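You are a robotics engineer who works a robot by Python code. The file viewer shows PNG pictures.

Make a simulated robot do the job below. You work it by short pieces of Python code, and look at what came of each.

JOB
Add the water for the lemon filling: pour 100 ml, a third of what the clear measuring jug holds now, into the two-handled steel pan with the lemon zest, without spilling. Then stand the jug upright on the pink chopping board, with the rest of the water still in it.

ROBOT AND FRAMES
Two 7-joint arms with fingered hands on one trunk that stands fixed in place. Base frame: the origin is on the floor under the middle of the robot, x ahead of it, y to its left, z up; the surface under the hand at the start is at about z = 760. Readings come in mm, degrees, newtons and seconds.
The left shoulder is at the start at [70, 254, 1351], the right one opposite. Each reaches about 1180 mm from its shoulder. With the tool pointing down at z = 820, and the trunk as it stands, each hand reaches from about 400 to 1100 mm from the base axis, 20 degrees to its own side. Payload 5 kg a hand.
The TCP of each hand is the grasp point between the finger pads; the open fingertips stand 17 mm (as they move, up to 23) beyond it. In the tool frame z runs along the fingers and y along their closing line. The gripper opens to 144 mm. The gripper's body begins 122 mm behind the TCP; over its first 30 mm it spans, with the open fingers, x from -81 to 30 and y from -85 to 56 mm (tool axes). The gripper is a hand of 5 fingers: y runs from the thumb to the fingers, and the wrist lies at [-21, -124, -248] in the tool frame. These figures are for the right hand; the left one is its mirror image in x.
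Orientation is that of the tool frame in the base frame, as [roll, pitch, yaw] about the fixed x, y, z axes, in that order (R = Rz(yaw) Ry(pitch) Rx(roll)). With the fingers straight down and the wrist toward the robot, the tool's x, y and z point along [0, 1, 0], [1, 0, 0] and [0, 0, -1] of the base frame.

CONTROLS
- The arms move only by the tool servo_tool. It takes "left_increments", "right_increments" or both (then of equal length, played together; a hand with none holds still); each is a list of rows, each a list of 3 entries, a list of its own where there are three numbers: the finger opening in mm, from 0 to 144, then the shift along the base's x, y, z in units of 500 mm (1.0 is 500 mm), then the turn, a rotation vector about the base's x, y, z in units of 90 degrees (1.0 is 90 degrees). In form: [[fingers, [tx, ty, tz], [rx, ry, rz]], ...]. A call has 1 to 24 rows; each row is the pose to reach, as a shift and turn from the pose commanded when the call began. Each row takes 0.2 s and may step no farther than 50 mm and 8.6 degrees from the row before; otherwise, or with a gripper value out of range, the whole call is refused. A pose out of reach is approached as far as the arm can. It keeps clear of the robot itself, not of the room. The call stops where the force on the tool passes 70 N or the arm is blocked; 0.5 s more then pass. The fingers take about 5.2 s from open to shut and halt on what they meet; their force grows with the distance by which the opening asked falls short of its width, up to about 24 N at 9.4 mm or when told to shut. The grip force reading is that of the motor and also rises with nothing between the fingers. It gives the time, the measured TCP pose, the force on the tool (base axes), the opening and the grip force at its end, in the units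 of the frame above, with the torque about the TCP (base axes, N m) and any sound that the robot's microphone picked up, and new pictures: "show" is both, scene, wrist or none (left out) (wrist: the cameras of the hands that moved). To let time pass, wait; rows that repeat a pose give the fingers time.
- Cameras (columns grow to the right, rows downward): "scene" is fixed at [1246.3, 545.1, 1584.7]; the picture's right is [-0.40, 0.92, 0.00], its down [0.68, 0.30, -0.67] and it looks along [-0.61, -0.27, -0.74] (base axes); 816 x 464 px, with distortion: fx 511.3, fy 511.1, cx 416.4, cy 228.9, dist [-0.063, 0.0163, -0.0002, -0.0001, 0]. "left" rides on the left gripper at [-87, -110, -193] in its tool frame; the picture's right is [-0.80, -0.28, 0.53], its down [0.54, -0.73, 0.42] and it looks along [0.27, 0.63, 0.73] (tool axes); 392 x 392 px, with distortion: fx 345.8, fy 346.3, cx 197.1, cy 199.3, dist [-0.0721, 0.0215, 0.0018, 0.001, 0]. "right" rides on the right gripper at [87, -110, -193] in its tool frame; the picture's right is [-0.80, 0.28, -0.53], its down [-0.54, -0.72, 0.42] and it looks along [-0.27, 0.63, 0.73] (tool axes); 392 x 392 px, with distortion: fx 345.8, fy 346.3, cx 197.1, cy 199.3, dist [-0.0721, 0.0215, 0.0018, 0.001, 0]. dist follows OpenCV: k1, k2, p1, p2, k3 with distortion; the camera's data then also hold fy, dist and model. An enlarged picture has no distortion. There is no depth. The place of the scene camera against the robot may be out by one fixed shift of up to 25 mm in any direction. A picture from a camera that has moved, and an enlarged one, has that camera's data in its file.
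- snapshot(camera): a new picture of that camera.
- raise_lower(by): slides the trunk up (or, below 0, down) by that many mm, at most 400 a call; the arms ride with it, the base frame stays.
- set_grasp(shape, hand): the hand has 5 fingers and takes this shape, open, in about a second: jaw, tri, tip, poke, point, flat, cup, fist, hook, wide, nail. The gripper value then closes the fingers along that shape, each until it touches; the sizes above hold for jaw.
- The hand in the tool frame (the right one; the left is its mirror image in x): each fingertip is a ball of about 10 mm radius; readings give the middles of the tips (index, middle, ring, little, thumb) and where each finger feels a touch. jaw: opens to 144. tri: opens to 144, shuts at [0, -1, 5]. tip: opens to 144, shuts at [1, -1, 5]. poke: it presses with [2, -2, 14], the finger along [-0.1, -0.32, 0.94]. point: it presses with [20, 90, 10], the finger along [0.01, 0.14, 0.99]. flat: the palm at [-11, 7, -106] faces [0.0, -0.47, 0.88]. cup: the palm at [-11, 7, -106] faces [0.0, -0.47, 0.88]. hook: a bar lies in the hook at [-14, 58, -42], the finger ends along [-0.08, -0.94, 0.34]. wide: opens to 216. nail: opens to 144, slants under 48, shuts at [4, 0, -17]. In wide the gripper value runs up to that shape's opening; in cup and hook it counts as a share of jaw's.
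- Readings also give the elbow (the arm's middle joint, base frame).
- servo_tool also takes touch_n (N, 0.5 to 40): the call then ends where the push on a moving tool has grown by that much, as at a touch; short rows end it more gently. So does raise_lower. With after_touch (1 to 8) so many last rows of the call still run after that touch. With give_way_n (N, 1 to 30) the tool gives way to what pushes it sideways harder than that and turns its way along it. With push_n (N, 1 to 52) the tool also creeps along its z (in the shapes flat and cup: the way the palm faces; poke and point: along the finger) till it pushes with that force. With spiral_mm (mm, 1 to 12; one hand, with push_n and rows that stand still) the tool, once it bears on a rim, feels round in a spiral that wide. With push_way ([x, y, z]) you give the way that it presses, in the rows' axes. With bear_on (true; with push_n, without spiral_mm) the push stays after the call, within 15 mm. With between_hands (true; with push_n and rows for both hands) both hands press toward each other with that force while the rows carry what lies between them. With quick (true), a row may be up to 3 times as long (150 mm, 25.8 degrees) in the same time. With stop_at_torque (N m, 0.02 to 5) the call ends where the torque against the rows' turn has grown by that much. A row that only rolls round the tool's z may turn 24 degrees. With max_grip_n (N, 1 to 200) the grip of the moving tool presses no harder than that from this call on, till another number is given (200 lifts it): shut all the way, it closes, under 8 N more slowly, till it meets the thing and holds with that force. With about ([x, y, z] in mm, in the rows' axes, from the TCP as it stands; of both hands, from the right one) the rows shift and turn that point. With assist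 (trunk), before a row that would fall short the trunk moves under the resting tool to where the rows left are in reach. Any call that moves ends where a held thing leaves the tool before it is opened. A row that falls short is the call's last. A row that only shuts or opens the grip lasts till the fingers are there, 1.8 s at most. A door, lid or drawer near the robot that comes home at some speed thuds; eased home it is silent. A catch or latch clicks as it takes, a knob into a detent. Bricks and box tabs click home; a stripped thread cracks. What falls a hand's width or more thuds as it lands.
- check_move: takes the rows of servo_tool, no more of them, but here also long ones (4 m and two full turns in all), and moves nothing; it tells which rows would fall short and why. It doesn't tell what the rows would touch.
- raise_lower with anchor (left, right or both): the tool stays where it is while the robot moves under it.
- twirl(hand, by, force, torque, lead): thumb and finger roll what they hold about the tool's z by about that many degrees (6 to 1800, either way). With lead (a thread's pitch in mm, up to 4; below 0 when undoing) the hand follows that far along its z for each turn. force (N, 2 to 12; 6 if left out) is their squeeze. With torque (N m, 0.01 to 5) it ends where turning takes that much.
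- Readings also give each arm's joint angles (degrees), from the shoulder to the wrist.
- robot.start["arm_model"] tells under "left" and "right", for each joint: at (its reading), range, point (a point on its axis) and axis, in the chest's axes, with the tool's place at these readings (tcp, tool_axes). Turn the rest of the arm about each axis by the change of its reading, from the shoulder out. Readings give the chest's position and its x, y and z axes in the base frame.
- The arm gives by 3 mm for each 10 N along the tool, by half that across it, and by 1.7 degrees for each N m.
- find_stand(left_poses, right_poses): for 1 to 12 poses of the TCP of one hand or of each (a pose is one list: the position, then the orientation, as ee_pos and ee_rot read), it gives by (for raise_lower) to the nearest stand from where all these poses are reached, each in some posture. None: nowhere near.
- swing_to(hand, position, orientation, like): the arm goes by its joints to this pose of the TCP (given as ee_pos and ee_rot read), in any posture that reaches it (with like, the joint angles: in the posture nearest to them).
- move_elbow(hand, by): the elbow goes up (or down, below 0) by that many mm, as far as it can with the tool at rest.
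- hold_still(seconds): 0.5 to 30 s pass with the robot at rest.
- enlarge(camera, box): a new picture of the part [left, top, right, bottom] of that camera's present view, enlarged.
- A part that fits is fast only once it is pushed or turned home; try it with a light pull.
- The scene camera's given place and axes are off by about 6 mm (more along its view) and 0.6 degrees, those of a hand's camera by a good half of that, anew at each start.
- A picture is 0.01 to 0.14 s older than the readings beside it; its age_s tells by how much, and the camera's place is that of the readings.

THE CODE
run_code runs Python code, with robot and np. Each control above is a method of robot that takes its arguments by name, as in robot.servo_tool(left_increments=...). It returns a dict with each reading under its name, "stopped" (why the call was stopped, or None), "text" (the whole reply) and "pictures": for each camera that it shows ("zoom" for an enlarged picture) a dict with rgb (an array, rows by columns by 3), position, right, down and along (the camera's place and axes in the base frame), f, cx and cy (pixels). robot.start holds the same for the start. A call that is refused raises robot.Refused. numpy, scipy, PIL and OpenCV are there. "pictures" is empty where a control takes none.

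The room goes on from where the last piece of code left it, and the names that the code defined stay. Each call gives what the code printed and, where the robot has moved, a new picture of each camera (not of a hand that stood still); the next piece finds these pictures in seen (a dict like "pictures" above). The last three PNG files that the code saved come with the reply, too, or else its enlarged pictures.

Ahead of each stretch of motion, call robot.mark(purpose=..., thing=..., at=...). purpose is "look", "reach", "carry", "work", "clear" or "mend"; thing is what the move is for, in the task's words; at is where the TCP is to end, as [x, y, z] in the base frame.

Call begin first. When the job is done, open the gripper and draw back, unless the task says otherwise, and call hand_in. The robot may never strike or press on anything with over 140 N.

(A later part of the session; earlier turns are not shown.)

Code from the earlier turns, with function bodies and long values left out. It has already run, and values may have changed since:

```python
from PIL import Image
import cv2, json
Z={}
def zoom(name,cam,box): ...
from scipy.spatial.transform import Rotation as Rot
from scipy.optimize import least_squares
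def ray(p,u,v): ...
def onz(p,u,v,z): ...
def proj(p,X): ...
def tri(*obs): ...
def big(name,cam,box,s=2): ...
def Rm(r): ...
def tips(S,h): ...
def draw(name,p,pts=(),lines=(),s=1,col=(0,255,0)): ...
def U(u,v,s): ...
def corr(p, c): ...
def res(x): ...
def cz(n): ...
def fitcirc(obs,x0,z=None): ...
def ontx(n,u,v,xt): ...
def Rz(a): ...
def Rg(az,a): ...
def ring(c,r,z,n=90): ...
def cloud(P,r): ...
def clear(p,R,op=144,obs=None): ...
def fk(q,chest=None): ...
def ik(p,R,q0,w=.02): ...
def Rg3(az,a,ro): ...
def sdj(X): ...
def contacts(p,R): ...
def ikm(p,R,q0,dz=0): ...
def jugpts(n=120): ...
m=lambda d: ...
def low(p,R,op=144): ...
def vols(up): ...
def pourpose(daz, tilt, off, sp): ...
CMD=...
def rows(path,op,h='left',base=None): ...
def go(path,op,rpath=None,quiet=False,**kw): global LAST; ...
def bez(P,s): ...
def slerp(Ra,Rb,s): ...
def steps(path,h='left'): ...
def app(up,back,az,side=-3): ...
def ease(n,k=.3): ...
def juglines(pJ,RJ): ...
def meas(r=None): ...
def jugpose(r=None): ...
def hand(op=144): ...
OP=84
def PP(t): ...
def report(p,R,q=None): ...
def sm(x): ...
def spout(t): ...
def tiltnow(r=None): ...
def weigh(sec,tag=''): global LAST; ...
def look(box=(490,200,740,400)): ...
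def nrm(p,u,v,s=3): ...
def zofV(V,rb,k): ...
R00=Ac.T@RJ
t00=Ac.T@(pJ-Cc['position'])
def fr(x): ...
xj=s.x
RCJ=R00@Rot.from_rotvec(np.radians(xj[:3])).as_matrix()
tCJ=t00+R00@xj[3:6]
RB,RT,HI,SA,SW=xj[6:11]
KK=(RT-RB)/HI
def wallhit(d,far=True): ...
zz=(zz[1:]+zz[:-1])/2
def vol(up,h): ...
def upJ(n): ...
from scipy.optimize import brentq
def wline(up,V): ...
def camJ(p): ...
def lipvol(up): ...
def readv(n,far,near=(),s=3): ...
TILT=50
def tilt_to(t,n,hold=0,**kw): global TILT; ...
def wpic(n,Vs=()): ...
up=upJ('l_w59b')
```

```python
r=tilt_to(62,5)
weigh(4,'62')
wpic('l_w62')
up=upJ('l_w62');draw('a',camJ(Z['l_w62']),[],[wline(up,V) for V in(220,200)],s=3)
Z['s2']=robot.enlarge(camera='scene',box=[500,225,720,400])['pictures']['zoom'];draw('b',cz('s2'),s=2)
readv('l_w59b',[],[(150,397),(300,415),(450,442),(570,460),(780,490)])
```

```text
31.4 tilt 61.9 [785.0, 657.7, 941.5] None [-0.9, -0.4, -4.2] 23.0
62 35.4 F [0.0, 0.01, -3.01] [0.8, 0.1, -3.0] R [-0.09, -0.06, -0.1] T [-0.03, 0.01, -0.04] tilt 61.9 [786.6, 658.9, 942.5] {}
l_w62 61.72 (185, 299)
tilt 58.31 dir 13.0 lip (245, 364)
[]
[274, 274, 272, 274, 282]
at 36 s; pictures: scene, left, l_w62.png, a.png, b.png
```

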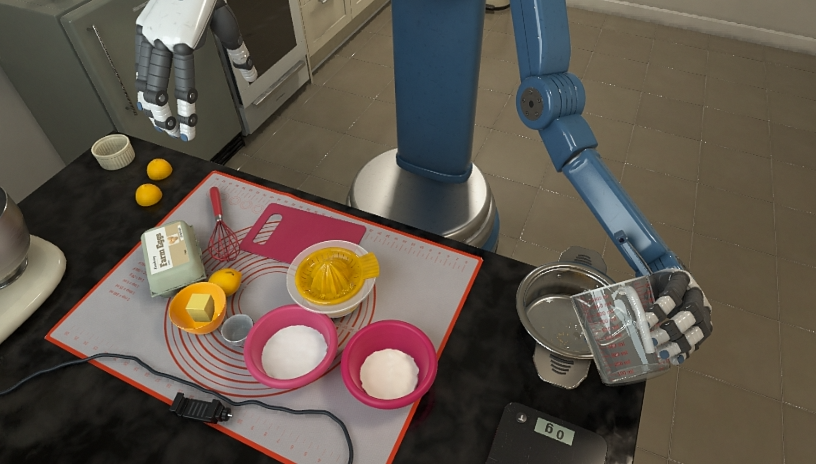

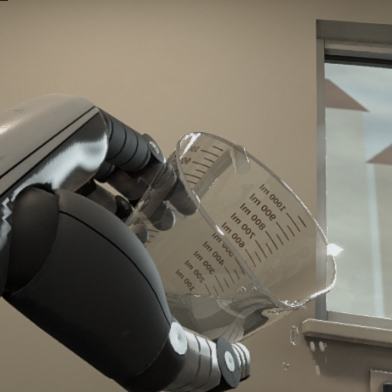

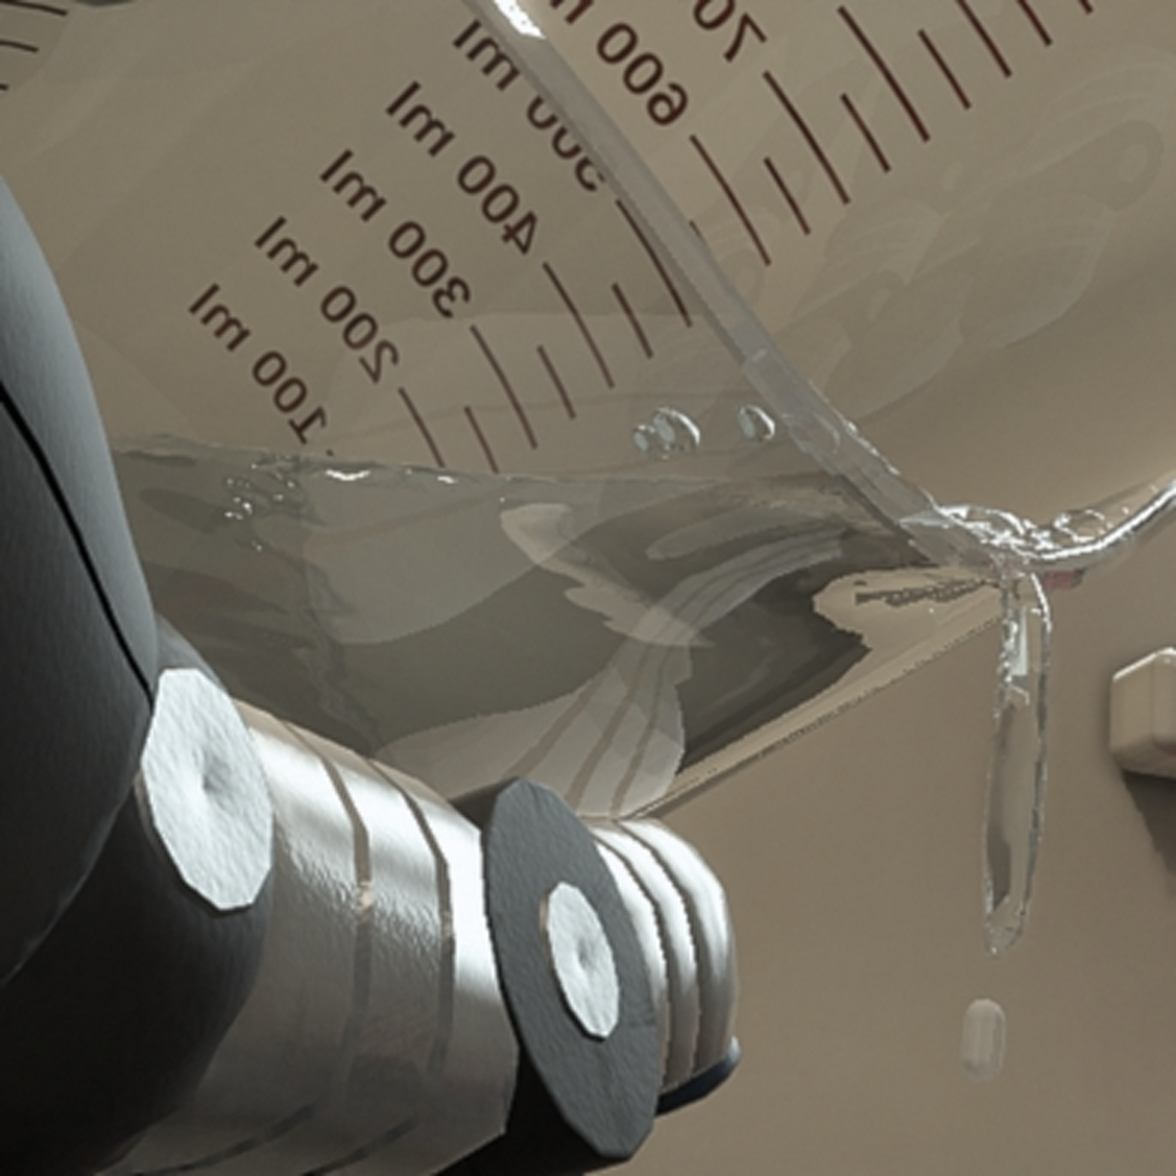

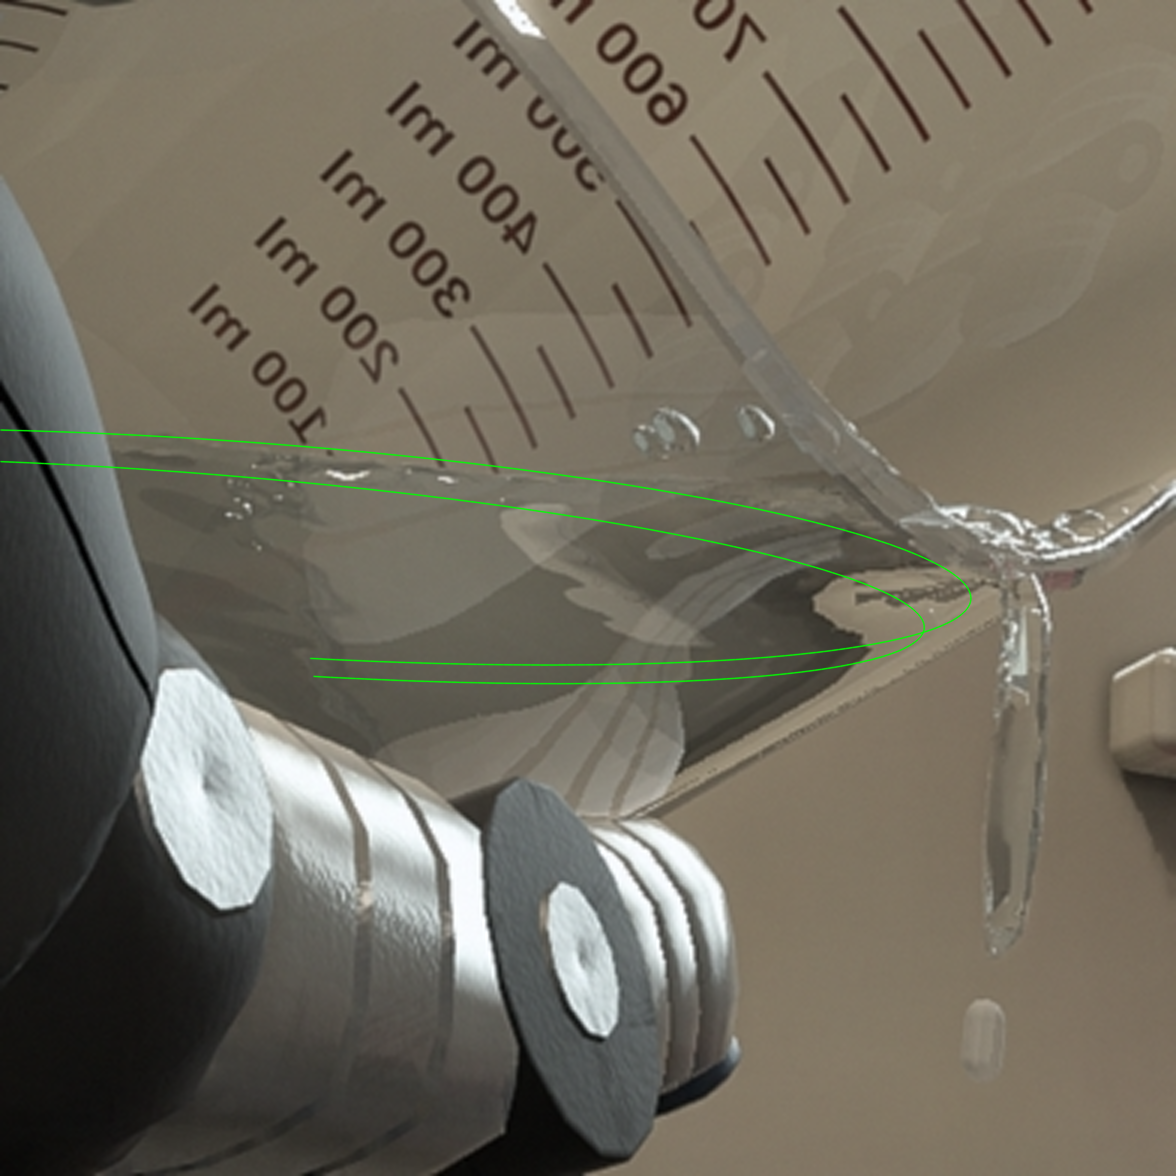

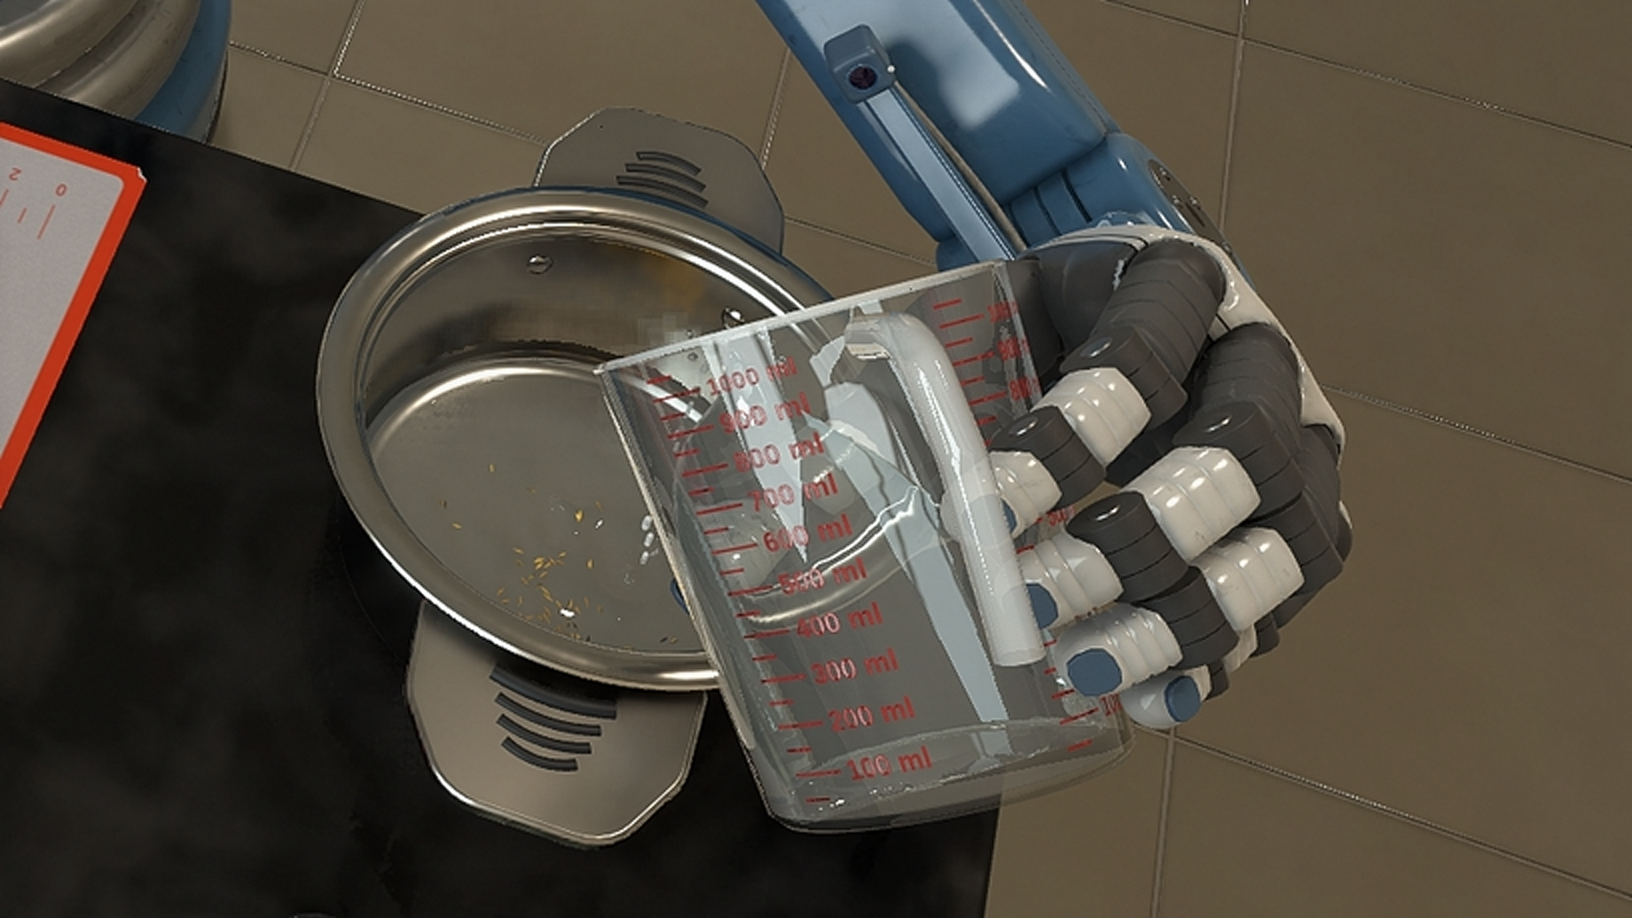

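```python
r=tilt_to(62.4,2,hold=5)
wpic('l_w63')
up=upJ('l_w63');draw('a',camJ(Z['l_w63']),[],[wline(up,V) for V in(220,200)],s=3)
```

```text
40.1 tilt 62.2 [786.5, 658.4, 942.8] [0.01, -0.06, -2.88] [0.2, -0.5, -3.0] 23.7
l_w63 62.0 (180, 294)
at 40 s; pictures: scene, l_w63.png, a.png
```

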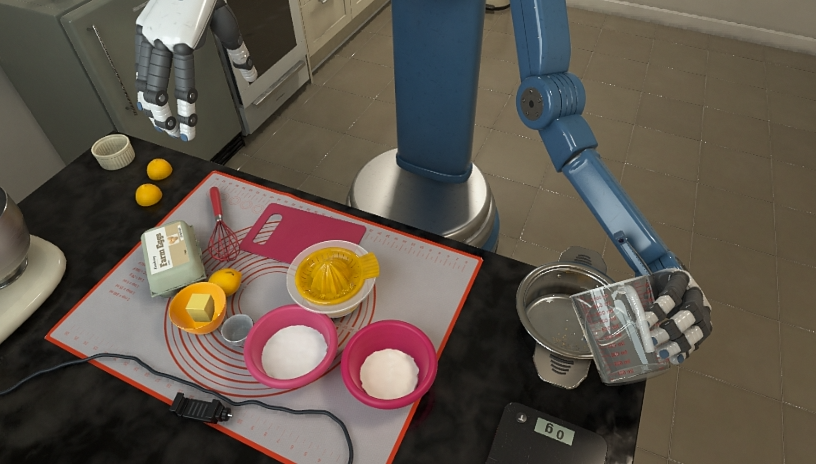

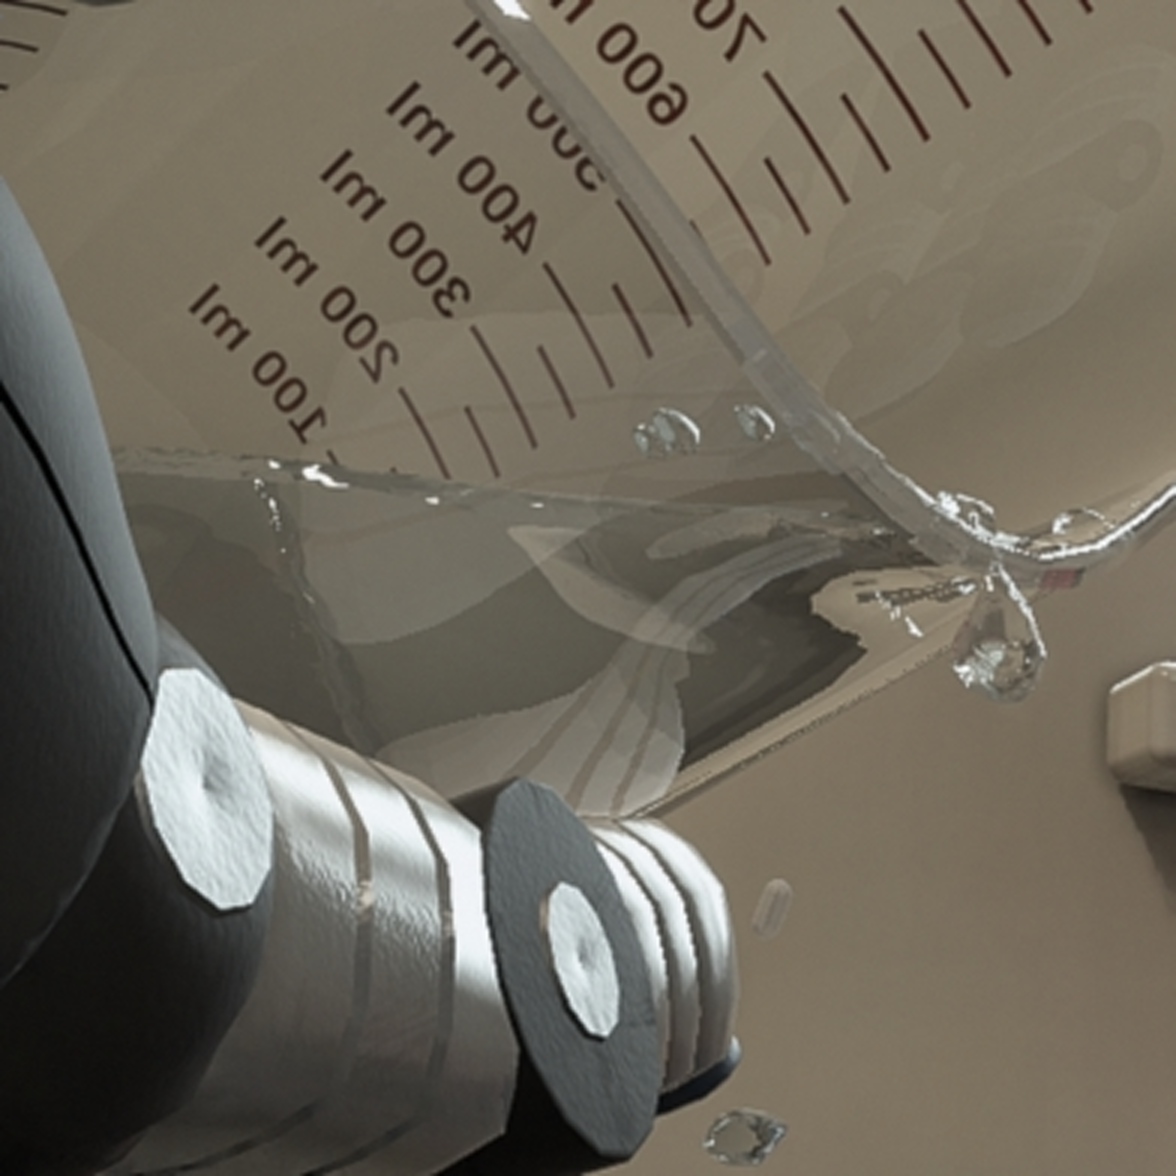

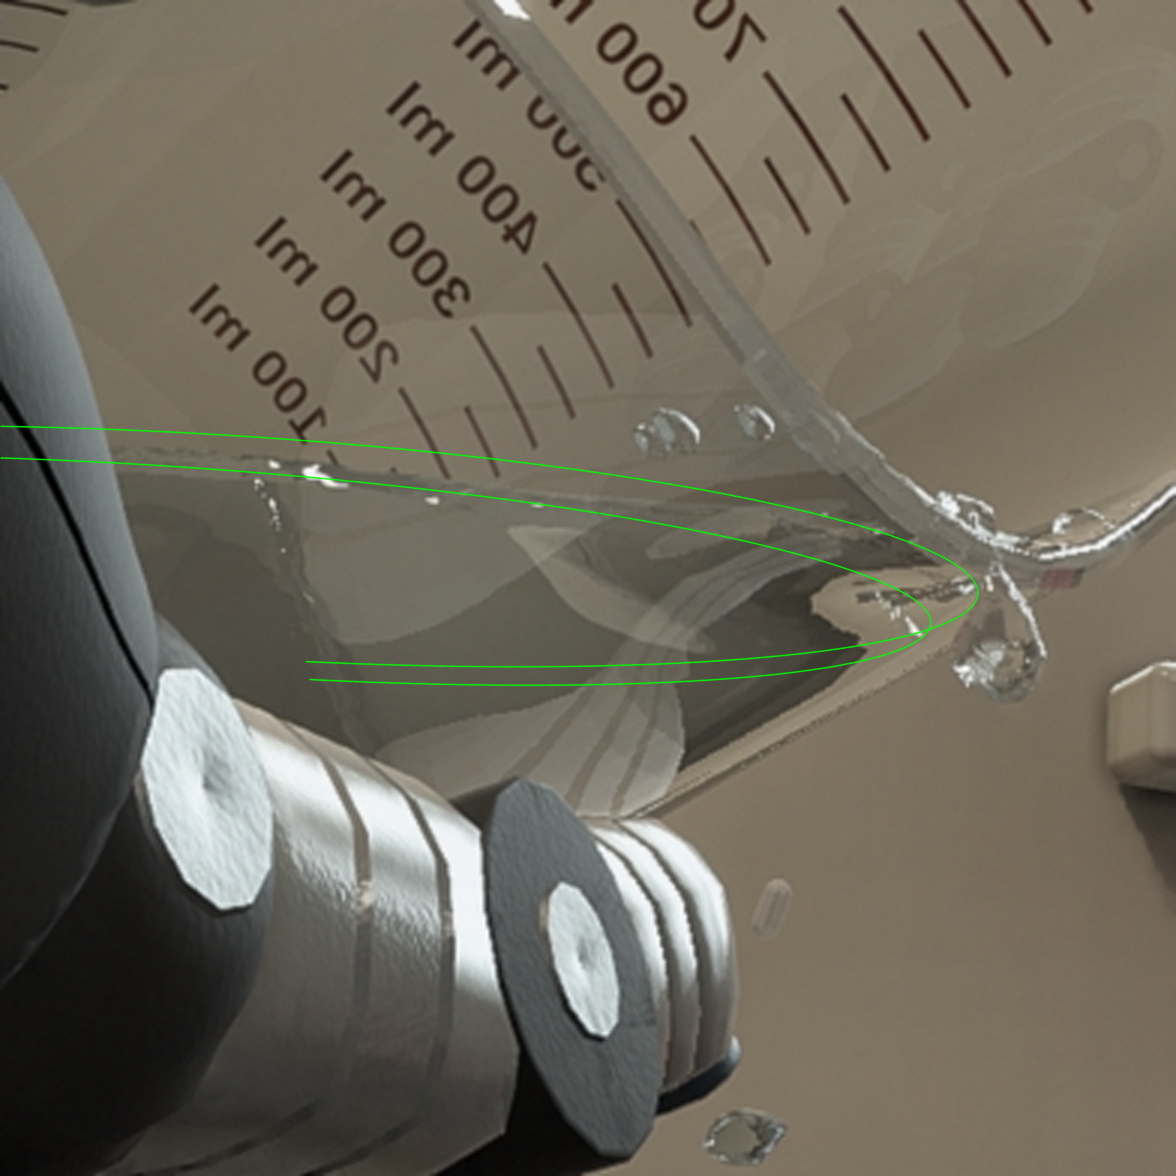

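```python
r=tilt_to(50,7)
weigh(2,'50b')
wpic('l_w50b')
up=upJ('l_w50b');draw('a',camJ(Z['l_w50b']),[],[wline(up,V) for V in(200,)],s=3)
Z['s2']=robot.enlarge(camera='scene',box=[500,225,720,400])['pictures']['zoom'];draw('b',cz('s2'),s=2)
```

```text
44.3 tilt 49.8 [791.5, 663.1, 934.8] None [-0.3, 0.0, -1.8] 23.8
50b 46.3 F [0.09, -0.34, -2.77] [0.3, -0.8, -2.0] R [0.0, -0.05, 0.03] T [-0.05, -0.02, 0.02] tilt 49.8 [791.5, 662.8, 934.8] {}
l_w50b 49.64 (423, 538)
at 46 s; pictures: scene, left, l_w50b.png, a.png, b.png
```

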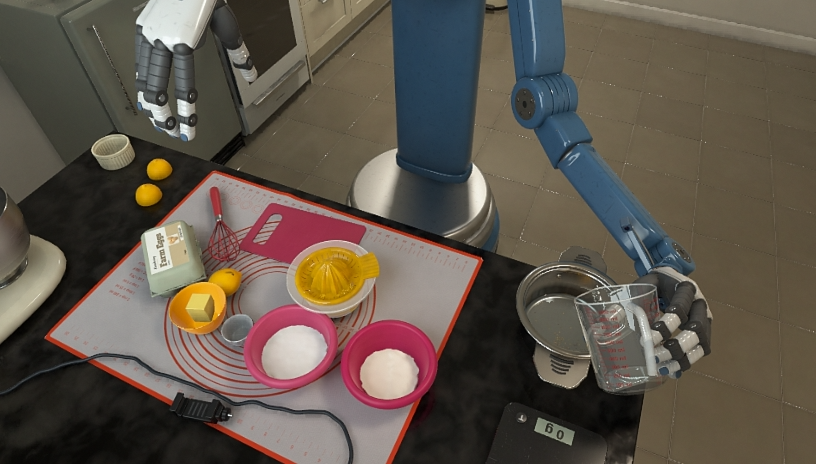

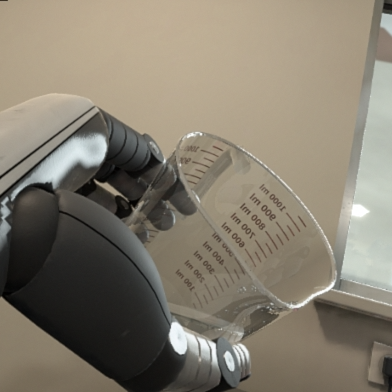

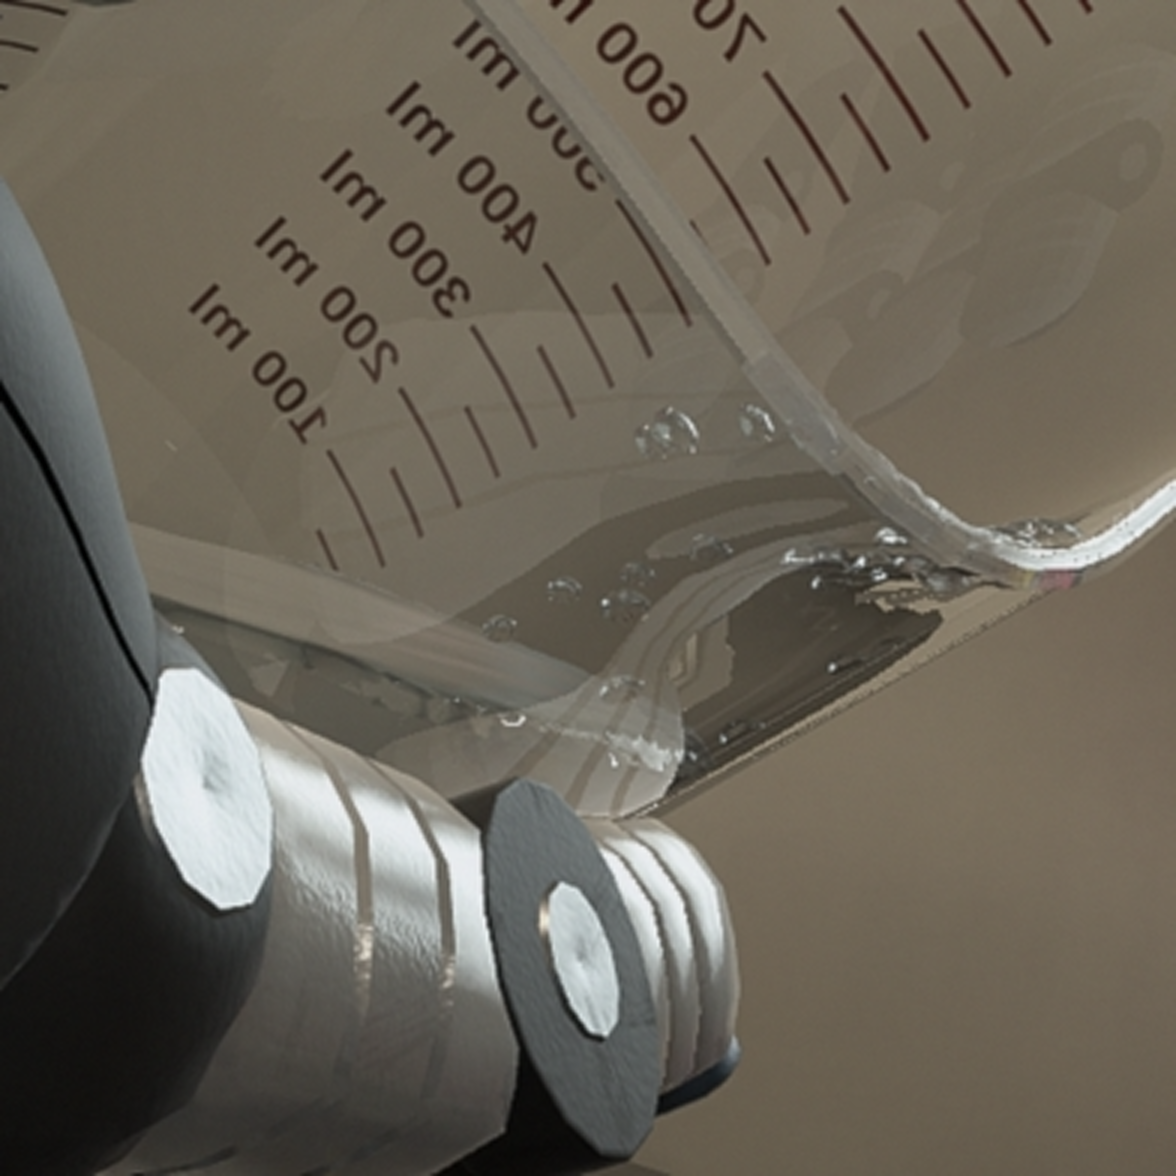

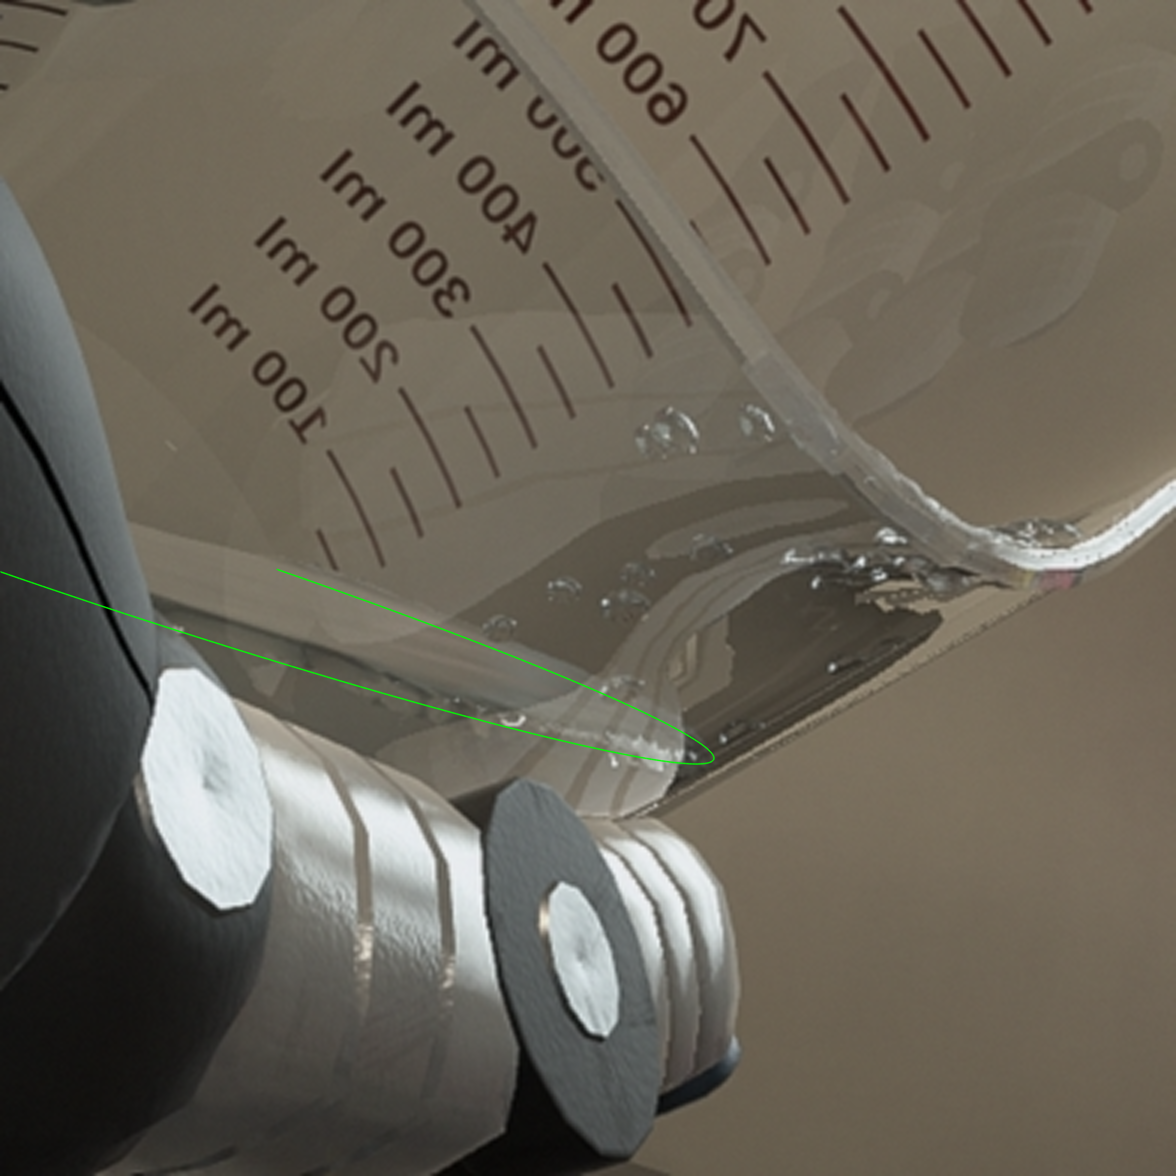

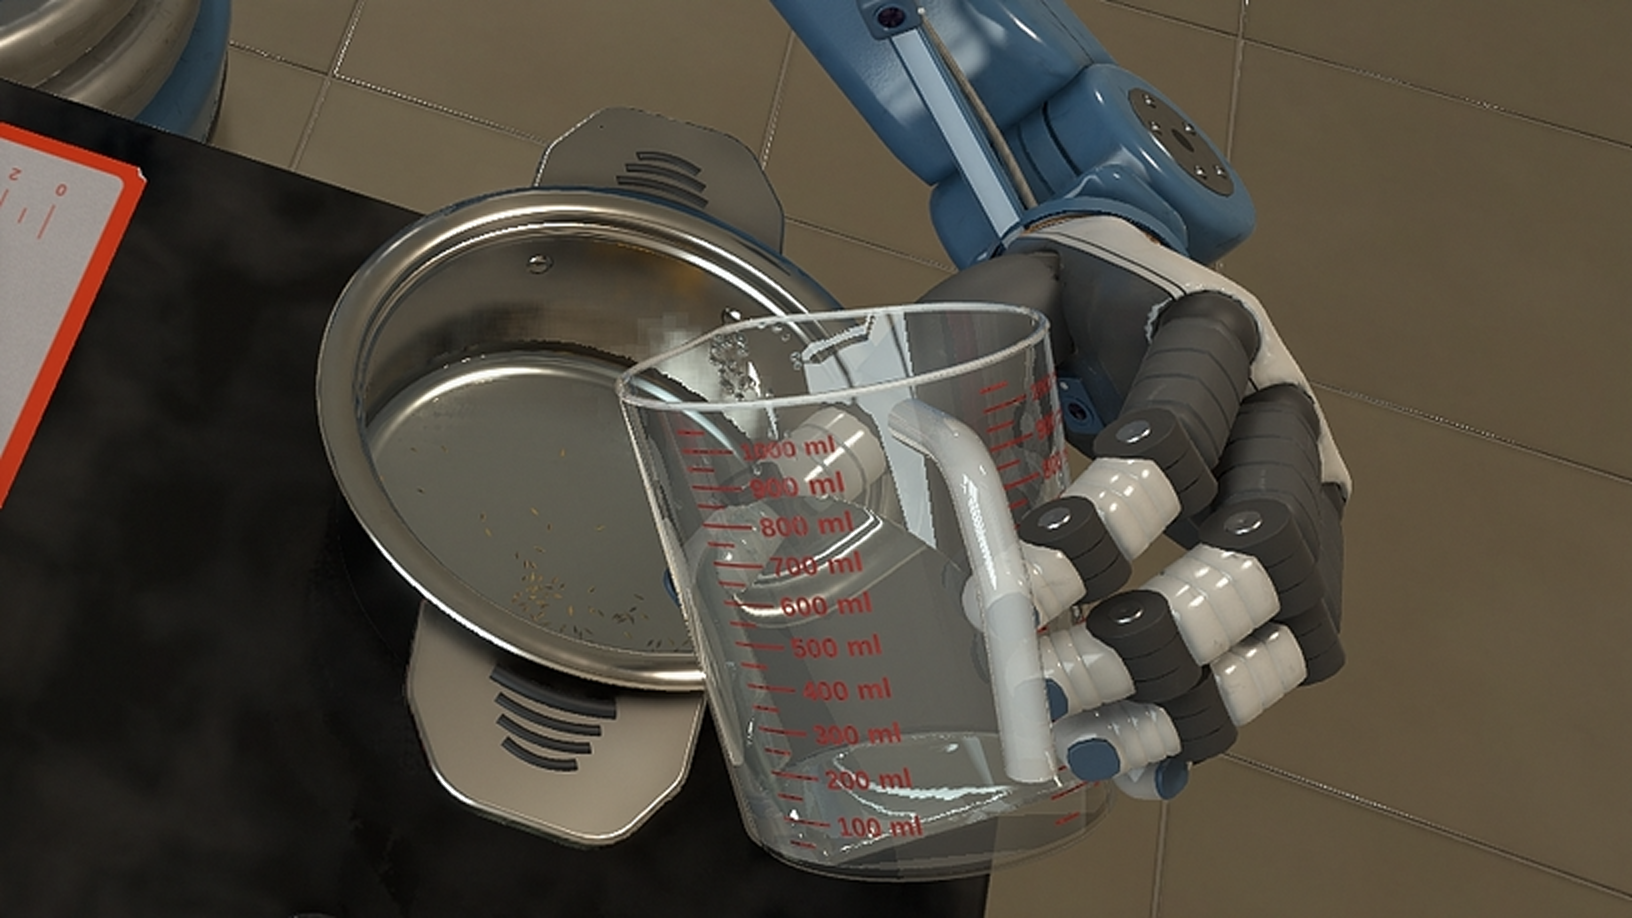

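```python
wpic('l_w50c')
ims=[]
for n,Vs in(('l_w50',(300,)),('l_w50c',(200,))):
    up=upJ(n);up/=np.linalg.norm(up)
    p=camJ(Z[n]);p['rgb']=np.clip((np.array(p['rgb']).astype(float)-50)*2.6,0,255)
    draw('t',p,[wline(up,V)[::12] for V in Vs],[],s=3)
    ims.append(np.array(Image.open('t.png'))[400:800,80:880])
Image.fromarray(cv2.resize(np.vstack(ims),None,fx=1.5,fy=1.5,interpolation=cv2.INTER_CUBIC)).save('a.png')
readv('l_w50b',[(337,572),(430,607),(560,660),(640,700)],[(160,596),(300,645),(450,698),(600,738)])
```

```text
l_w50c 49.64 (423, 538)
tilt 49.64 dir 12.9 lip (423, 538)
[218, 216, 212, 207]
[218, 215, 209, 208]
at 46 s; pictures: l_w50c.png, t.png, a.png
```

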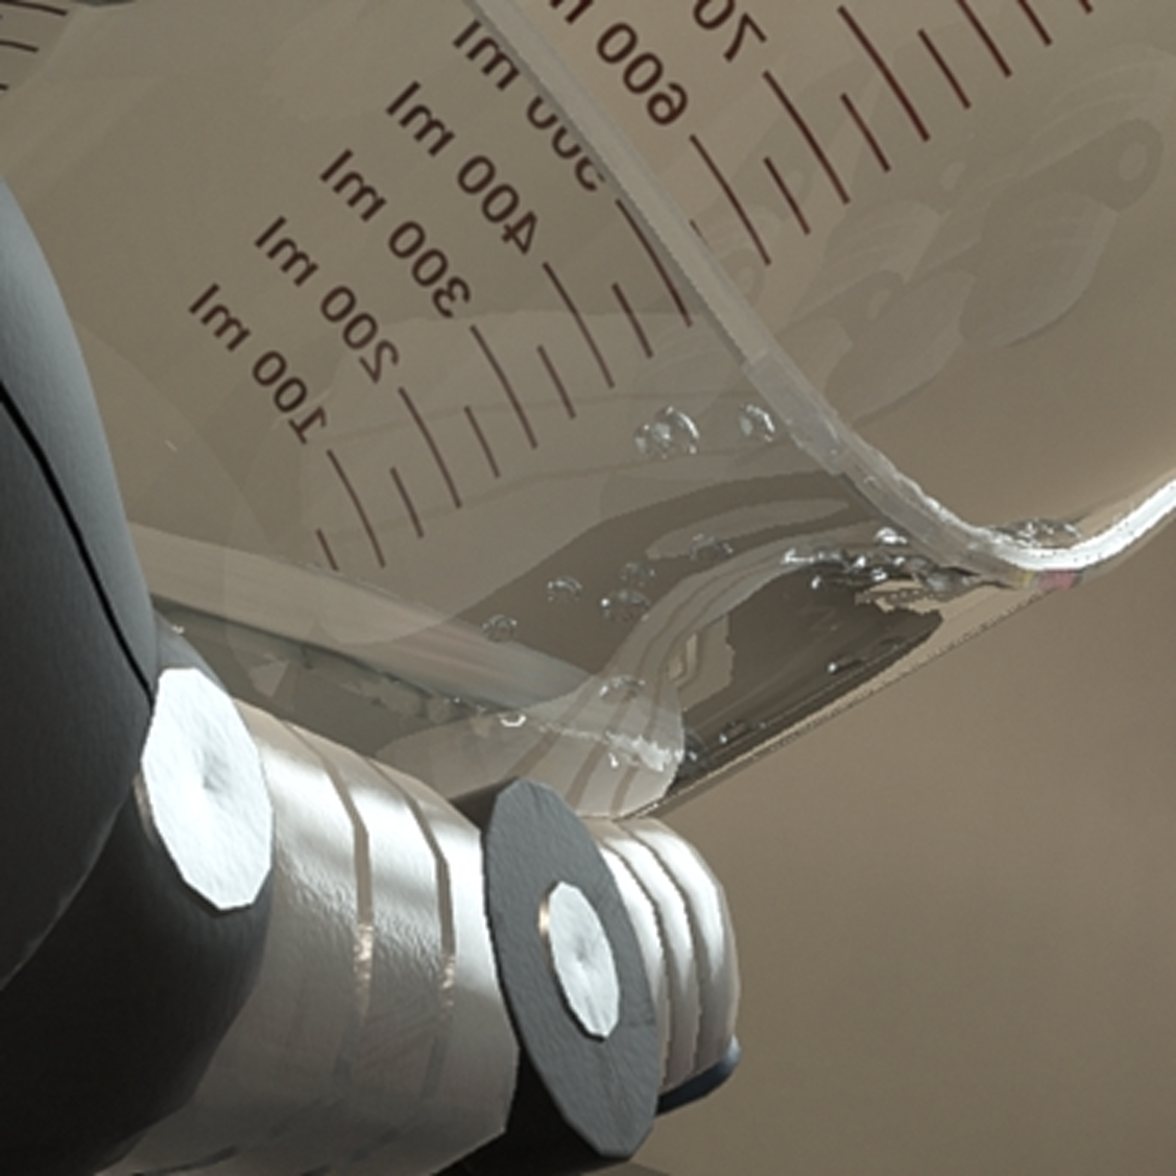

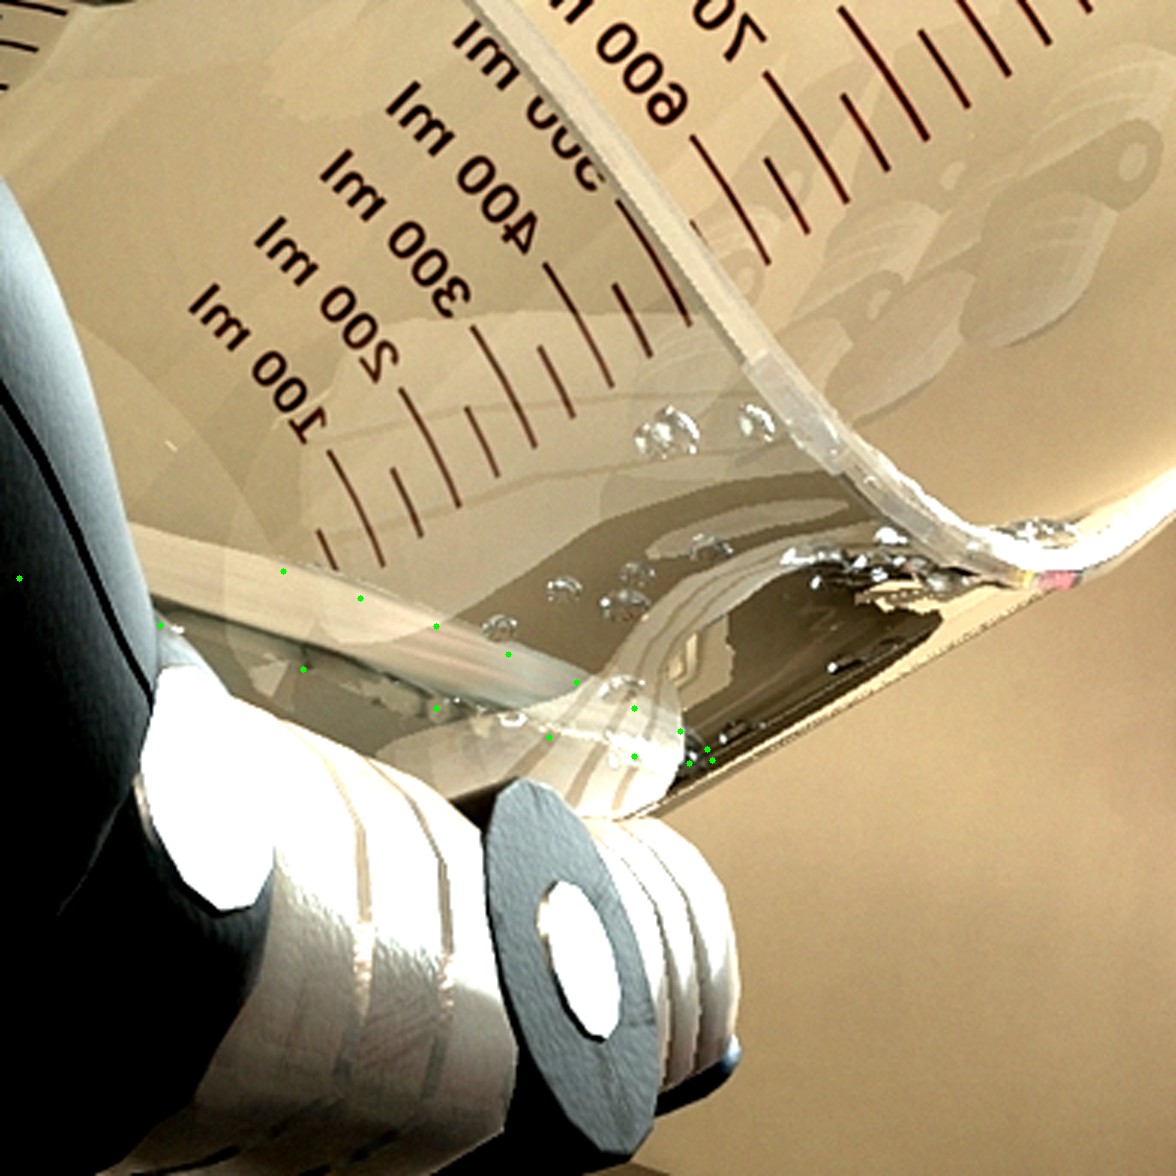

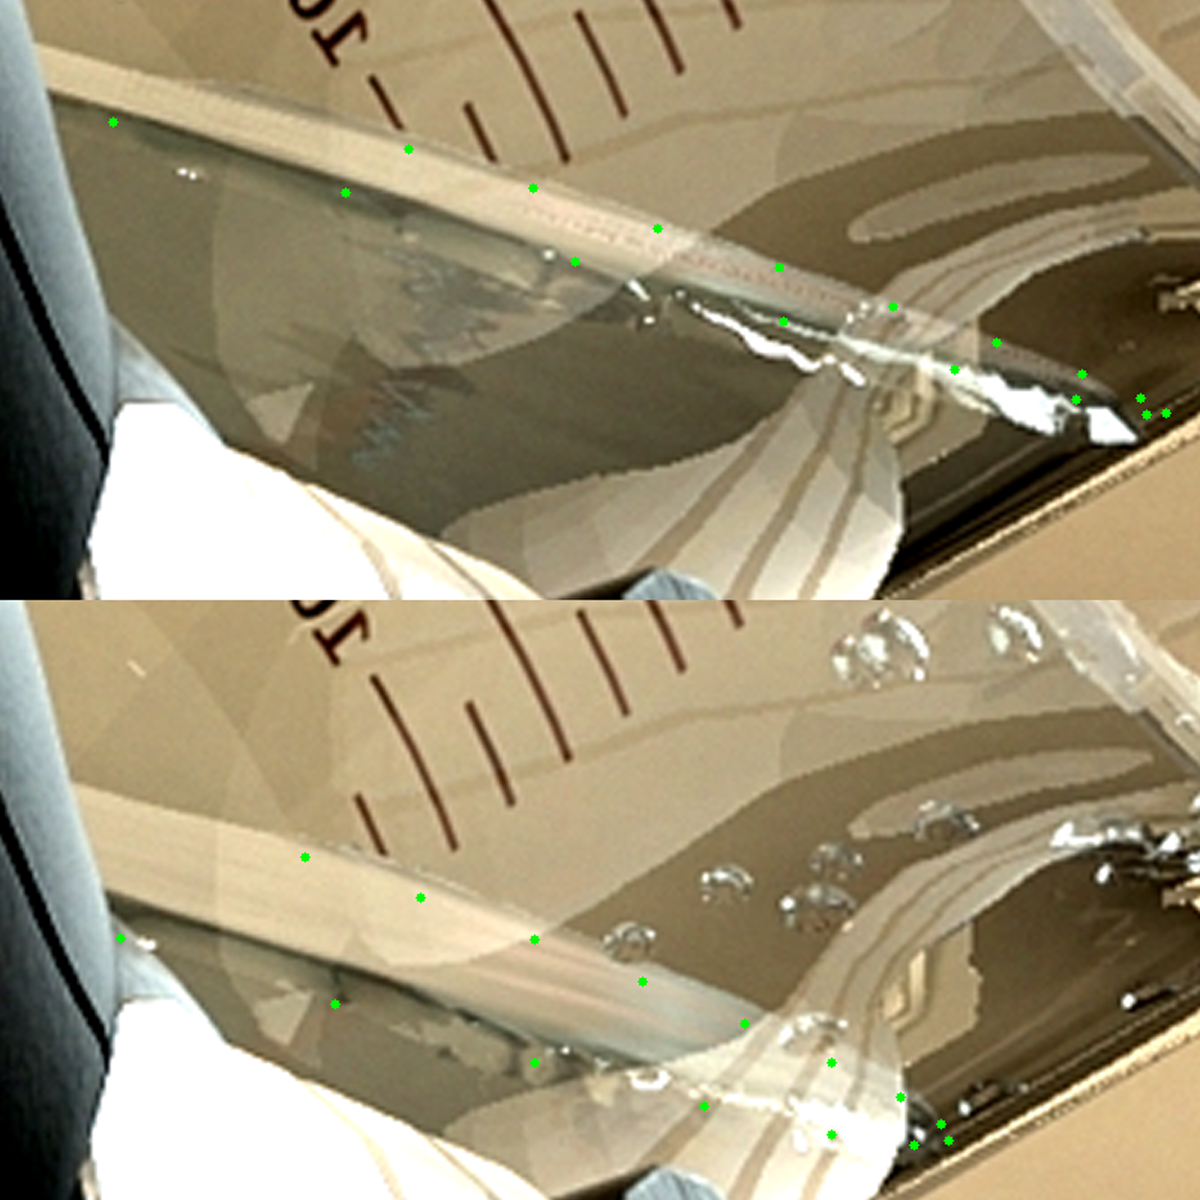

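```python
from scipy.ndimage import gaussian_filter
def hit2(d,far):
    X=wallhit(d,far)
    if far and X[2]<-HI:
        o=-RCJ.T@tCJ;dd=RCJ.T@d;X=o+dd*(-HI-o[2])/dd[2]
    return X
def edge(n,guess,sign,du=25):
    im=cv2.resize(np.array(Z[n]['rgb']).astype('float32').mean(2),None,fx=3,fy=3,interpolation=cv2.INTER_CUBIC)
    g=gaussian_filter(im,(2,3),order=(1,0))*sign;G=np.array(guess);o=[]
    for u in range(G[0,0],G[-1,0],du):
        v=int(np.interp(u,G[:,0],G[:,1]));o.append((u,v-8+int(g[v-8:v+9,u].argmax())))
    return o
def planefit(n,far,near,dv=0,s=3):
    X=np.array([hit2(nrm(Z[n],u,v+dv,s),True) for u,v in far]+[hit2(nrm(Z[n],u,v+dv,s),False) for u,v in near])
    up=upJ(n);up/=np.linalg.norm(up)
    print(n,[round(vol(up,x@up)) for x in X])
    def U_(x):return Rot.from_rotvec(np.radians(x[:3])).apply(up)
    s=least_squares(lambda x:np.r_[(X@U_(x)-x[3])/.4,x[:3]/1.],[0,0,0,(X@up).mean()],loss='soft_l1')
    print(' V',vol(U_(s.x),s.x[3]),s.x)
planefit('l_w50',edge('l_w50',[(125,433),(230,461),(346,490),(458,521),(560,558),(640,590)],1),edge('l_w50',[(130,467),(300,516),(450,565),(560,598)],-1))
planefit('l_w50c',edge('l_w50c',[(145,526),(300,560),(337,572),(430,607),(560,660),(580,668)],1),edge('l_w50c',[(165,596),(300,643),(450,697),(490,707)],-1),dv=1.5)
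draw('a',camJ(Z['l_lev0']),[],[],s=3)
planefit('l_lev0',[(200,264),(300,272),(400,303),(500,355),(600,430),(700,525),(780,630),(850,770),(890,900),(895,1000)],[],dv=5)
```

```text
l_w50 [296, 296, 295, 298, 295, 296, 298, 301, 300, 300, 301, 313, 303, 310, 303, 302, 306, 301, 307, 304, 304, 306, 307, 307, 307, 307, 307, 306, 307, 307, 307, 306, 305, 304, 302, 298, 303, 304, 305]
 V 301.77549304364396 [  0.27  -0.39   0.2  -61.45]
l_w50c [206, 204, 205, 206, 206, 206, 208, 215, 208, 208, 208, 207, 213, 212, 206, 211, 211, 211, 218, 217, 217, 218, 218, 218, 218, 218, 216, 213, 210, 212, 208]
 V 211.47320700483198 [  0.03  -0.49  -0.08 -70.  ]
l_lev0 [291, 294, 295, 295, 294, 297, 300, 300, 303, 299]
 V 296.26767140054284 [  0.67  -0.22   0.   -93.07]
at 46 s; pictures: a.png
```

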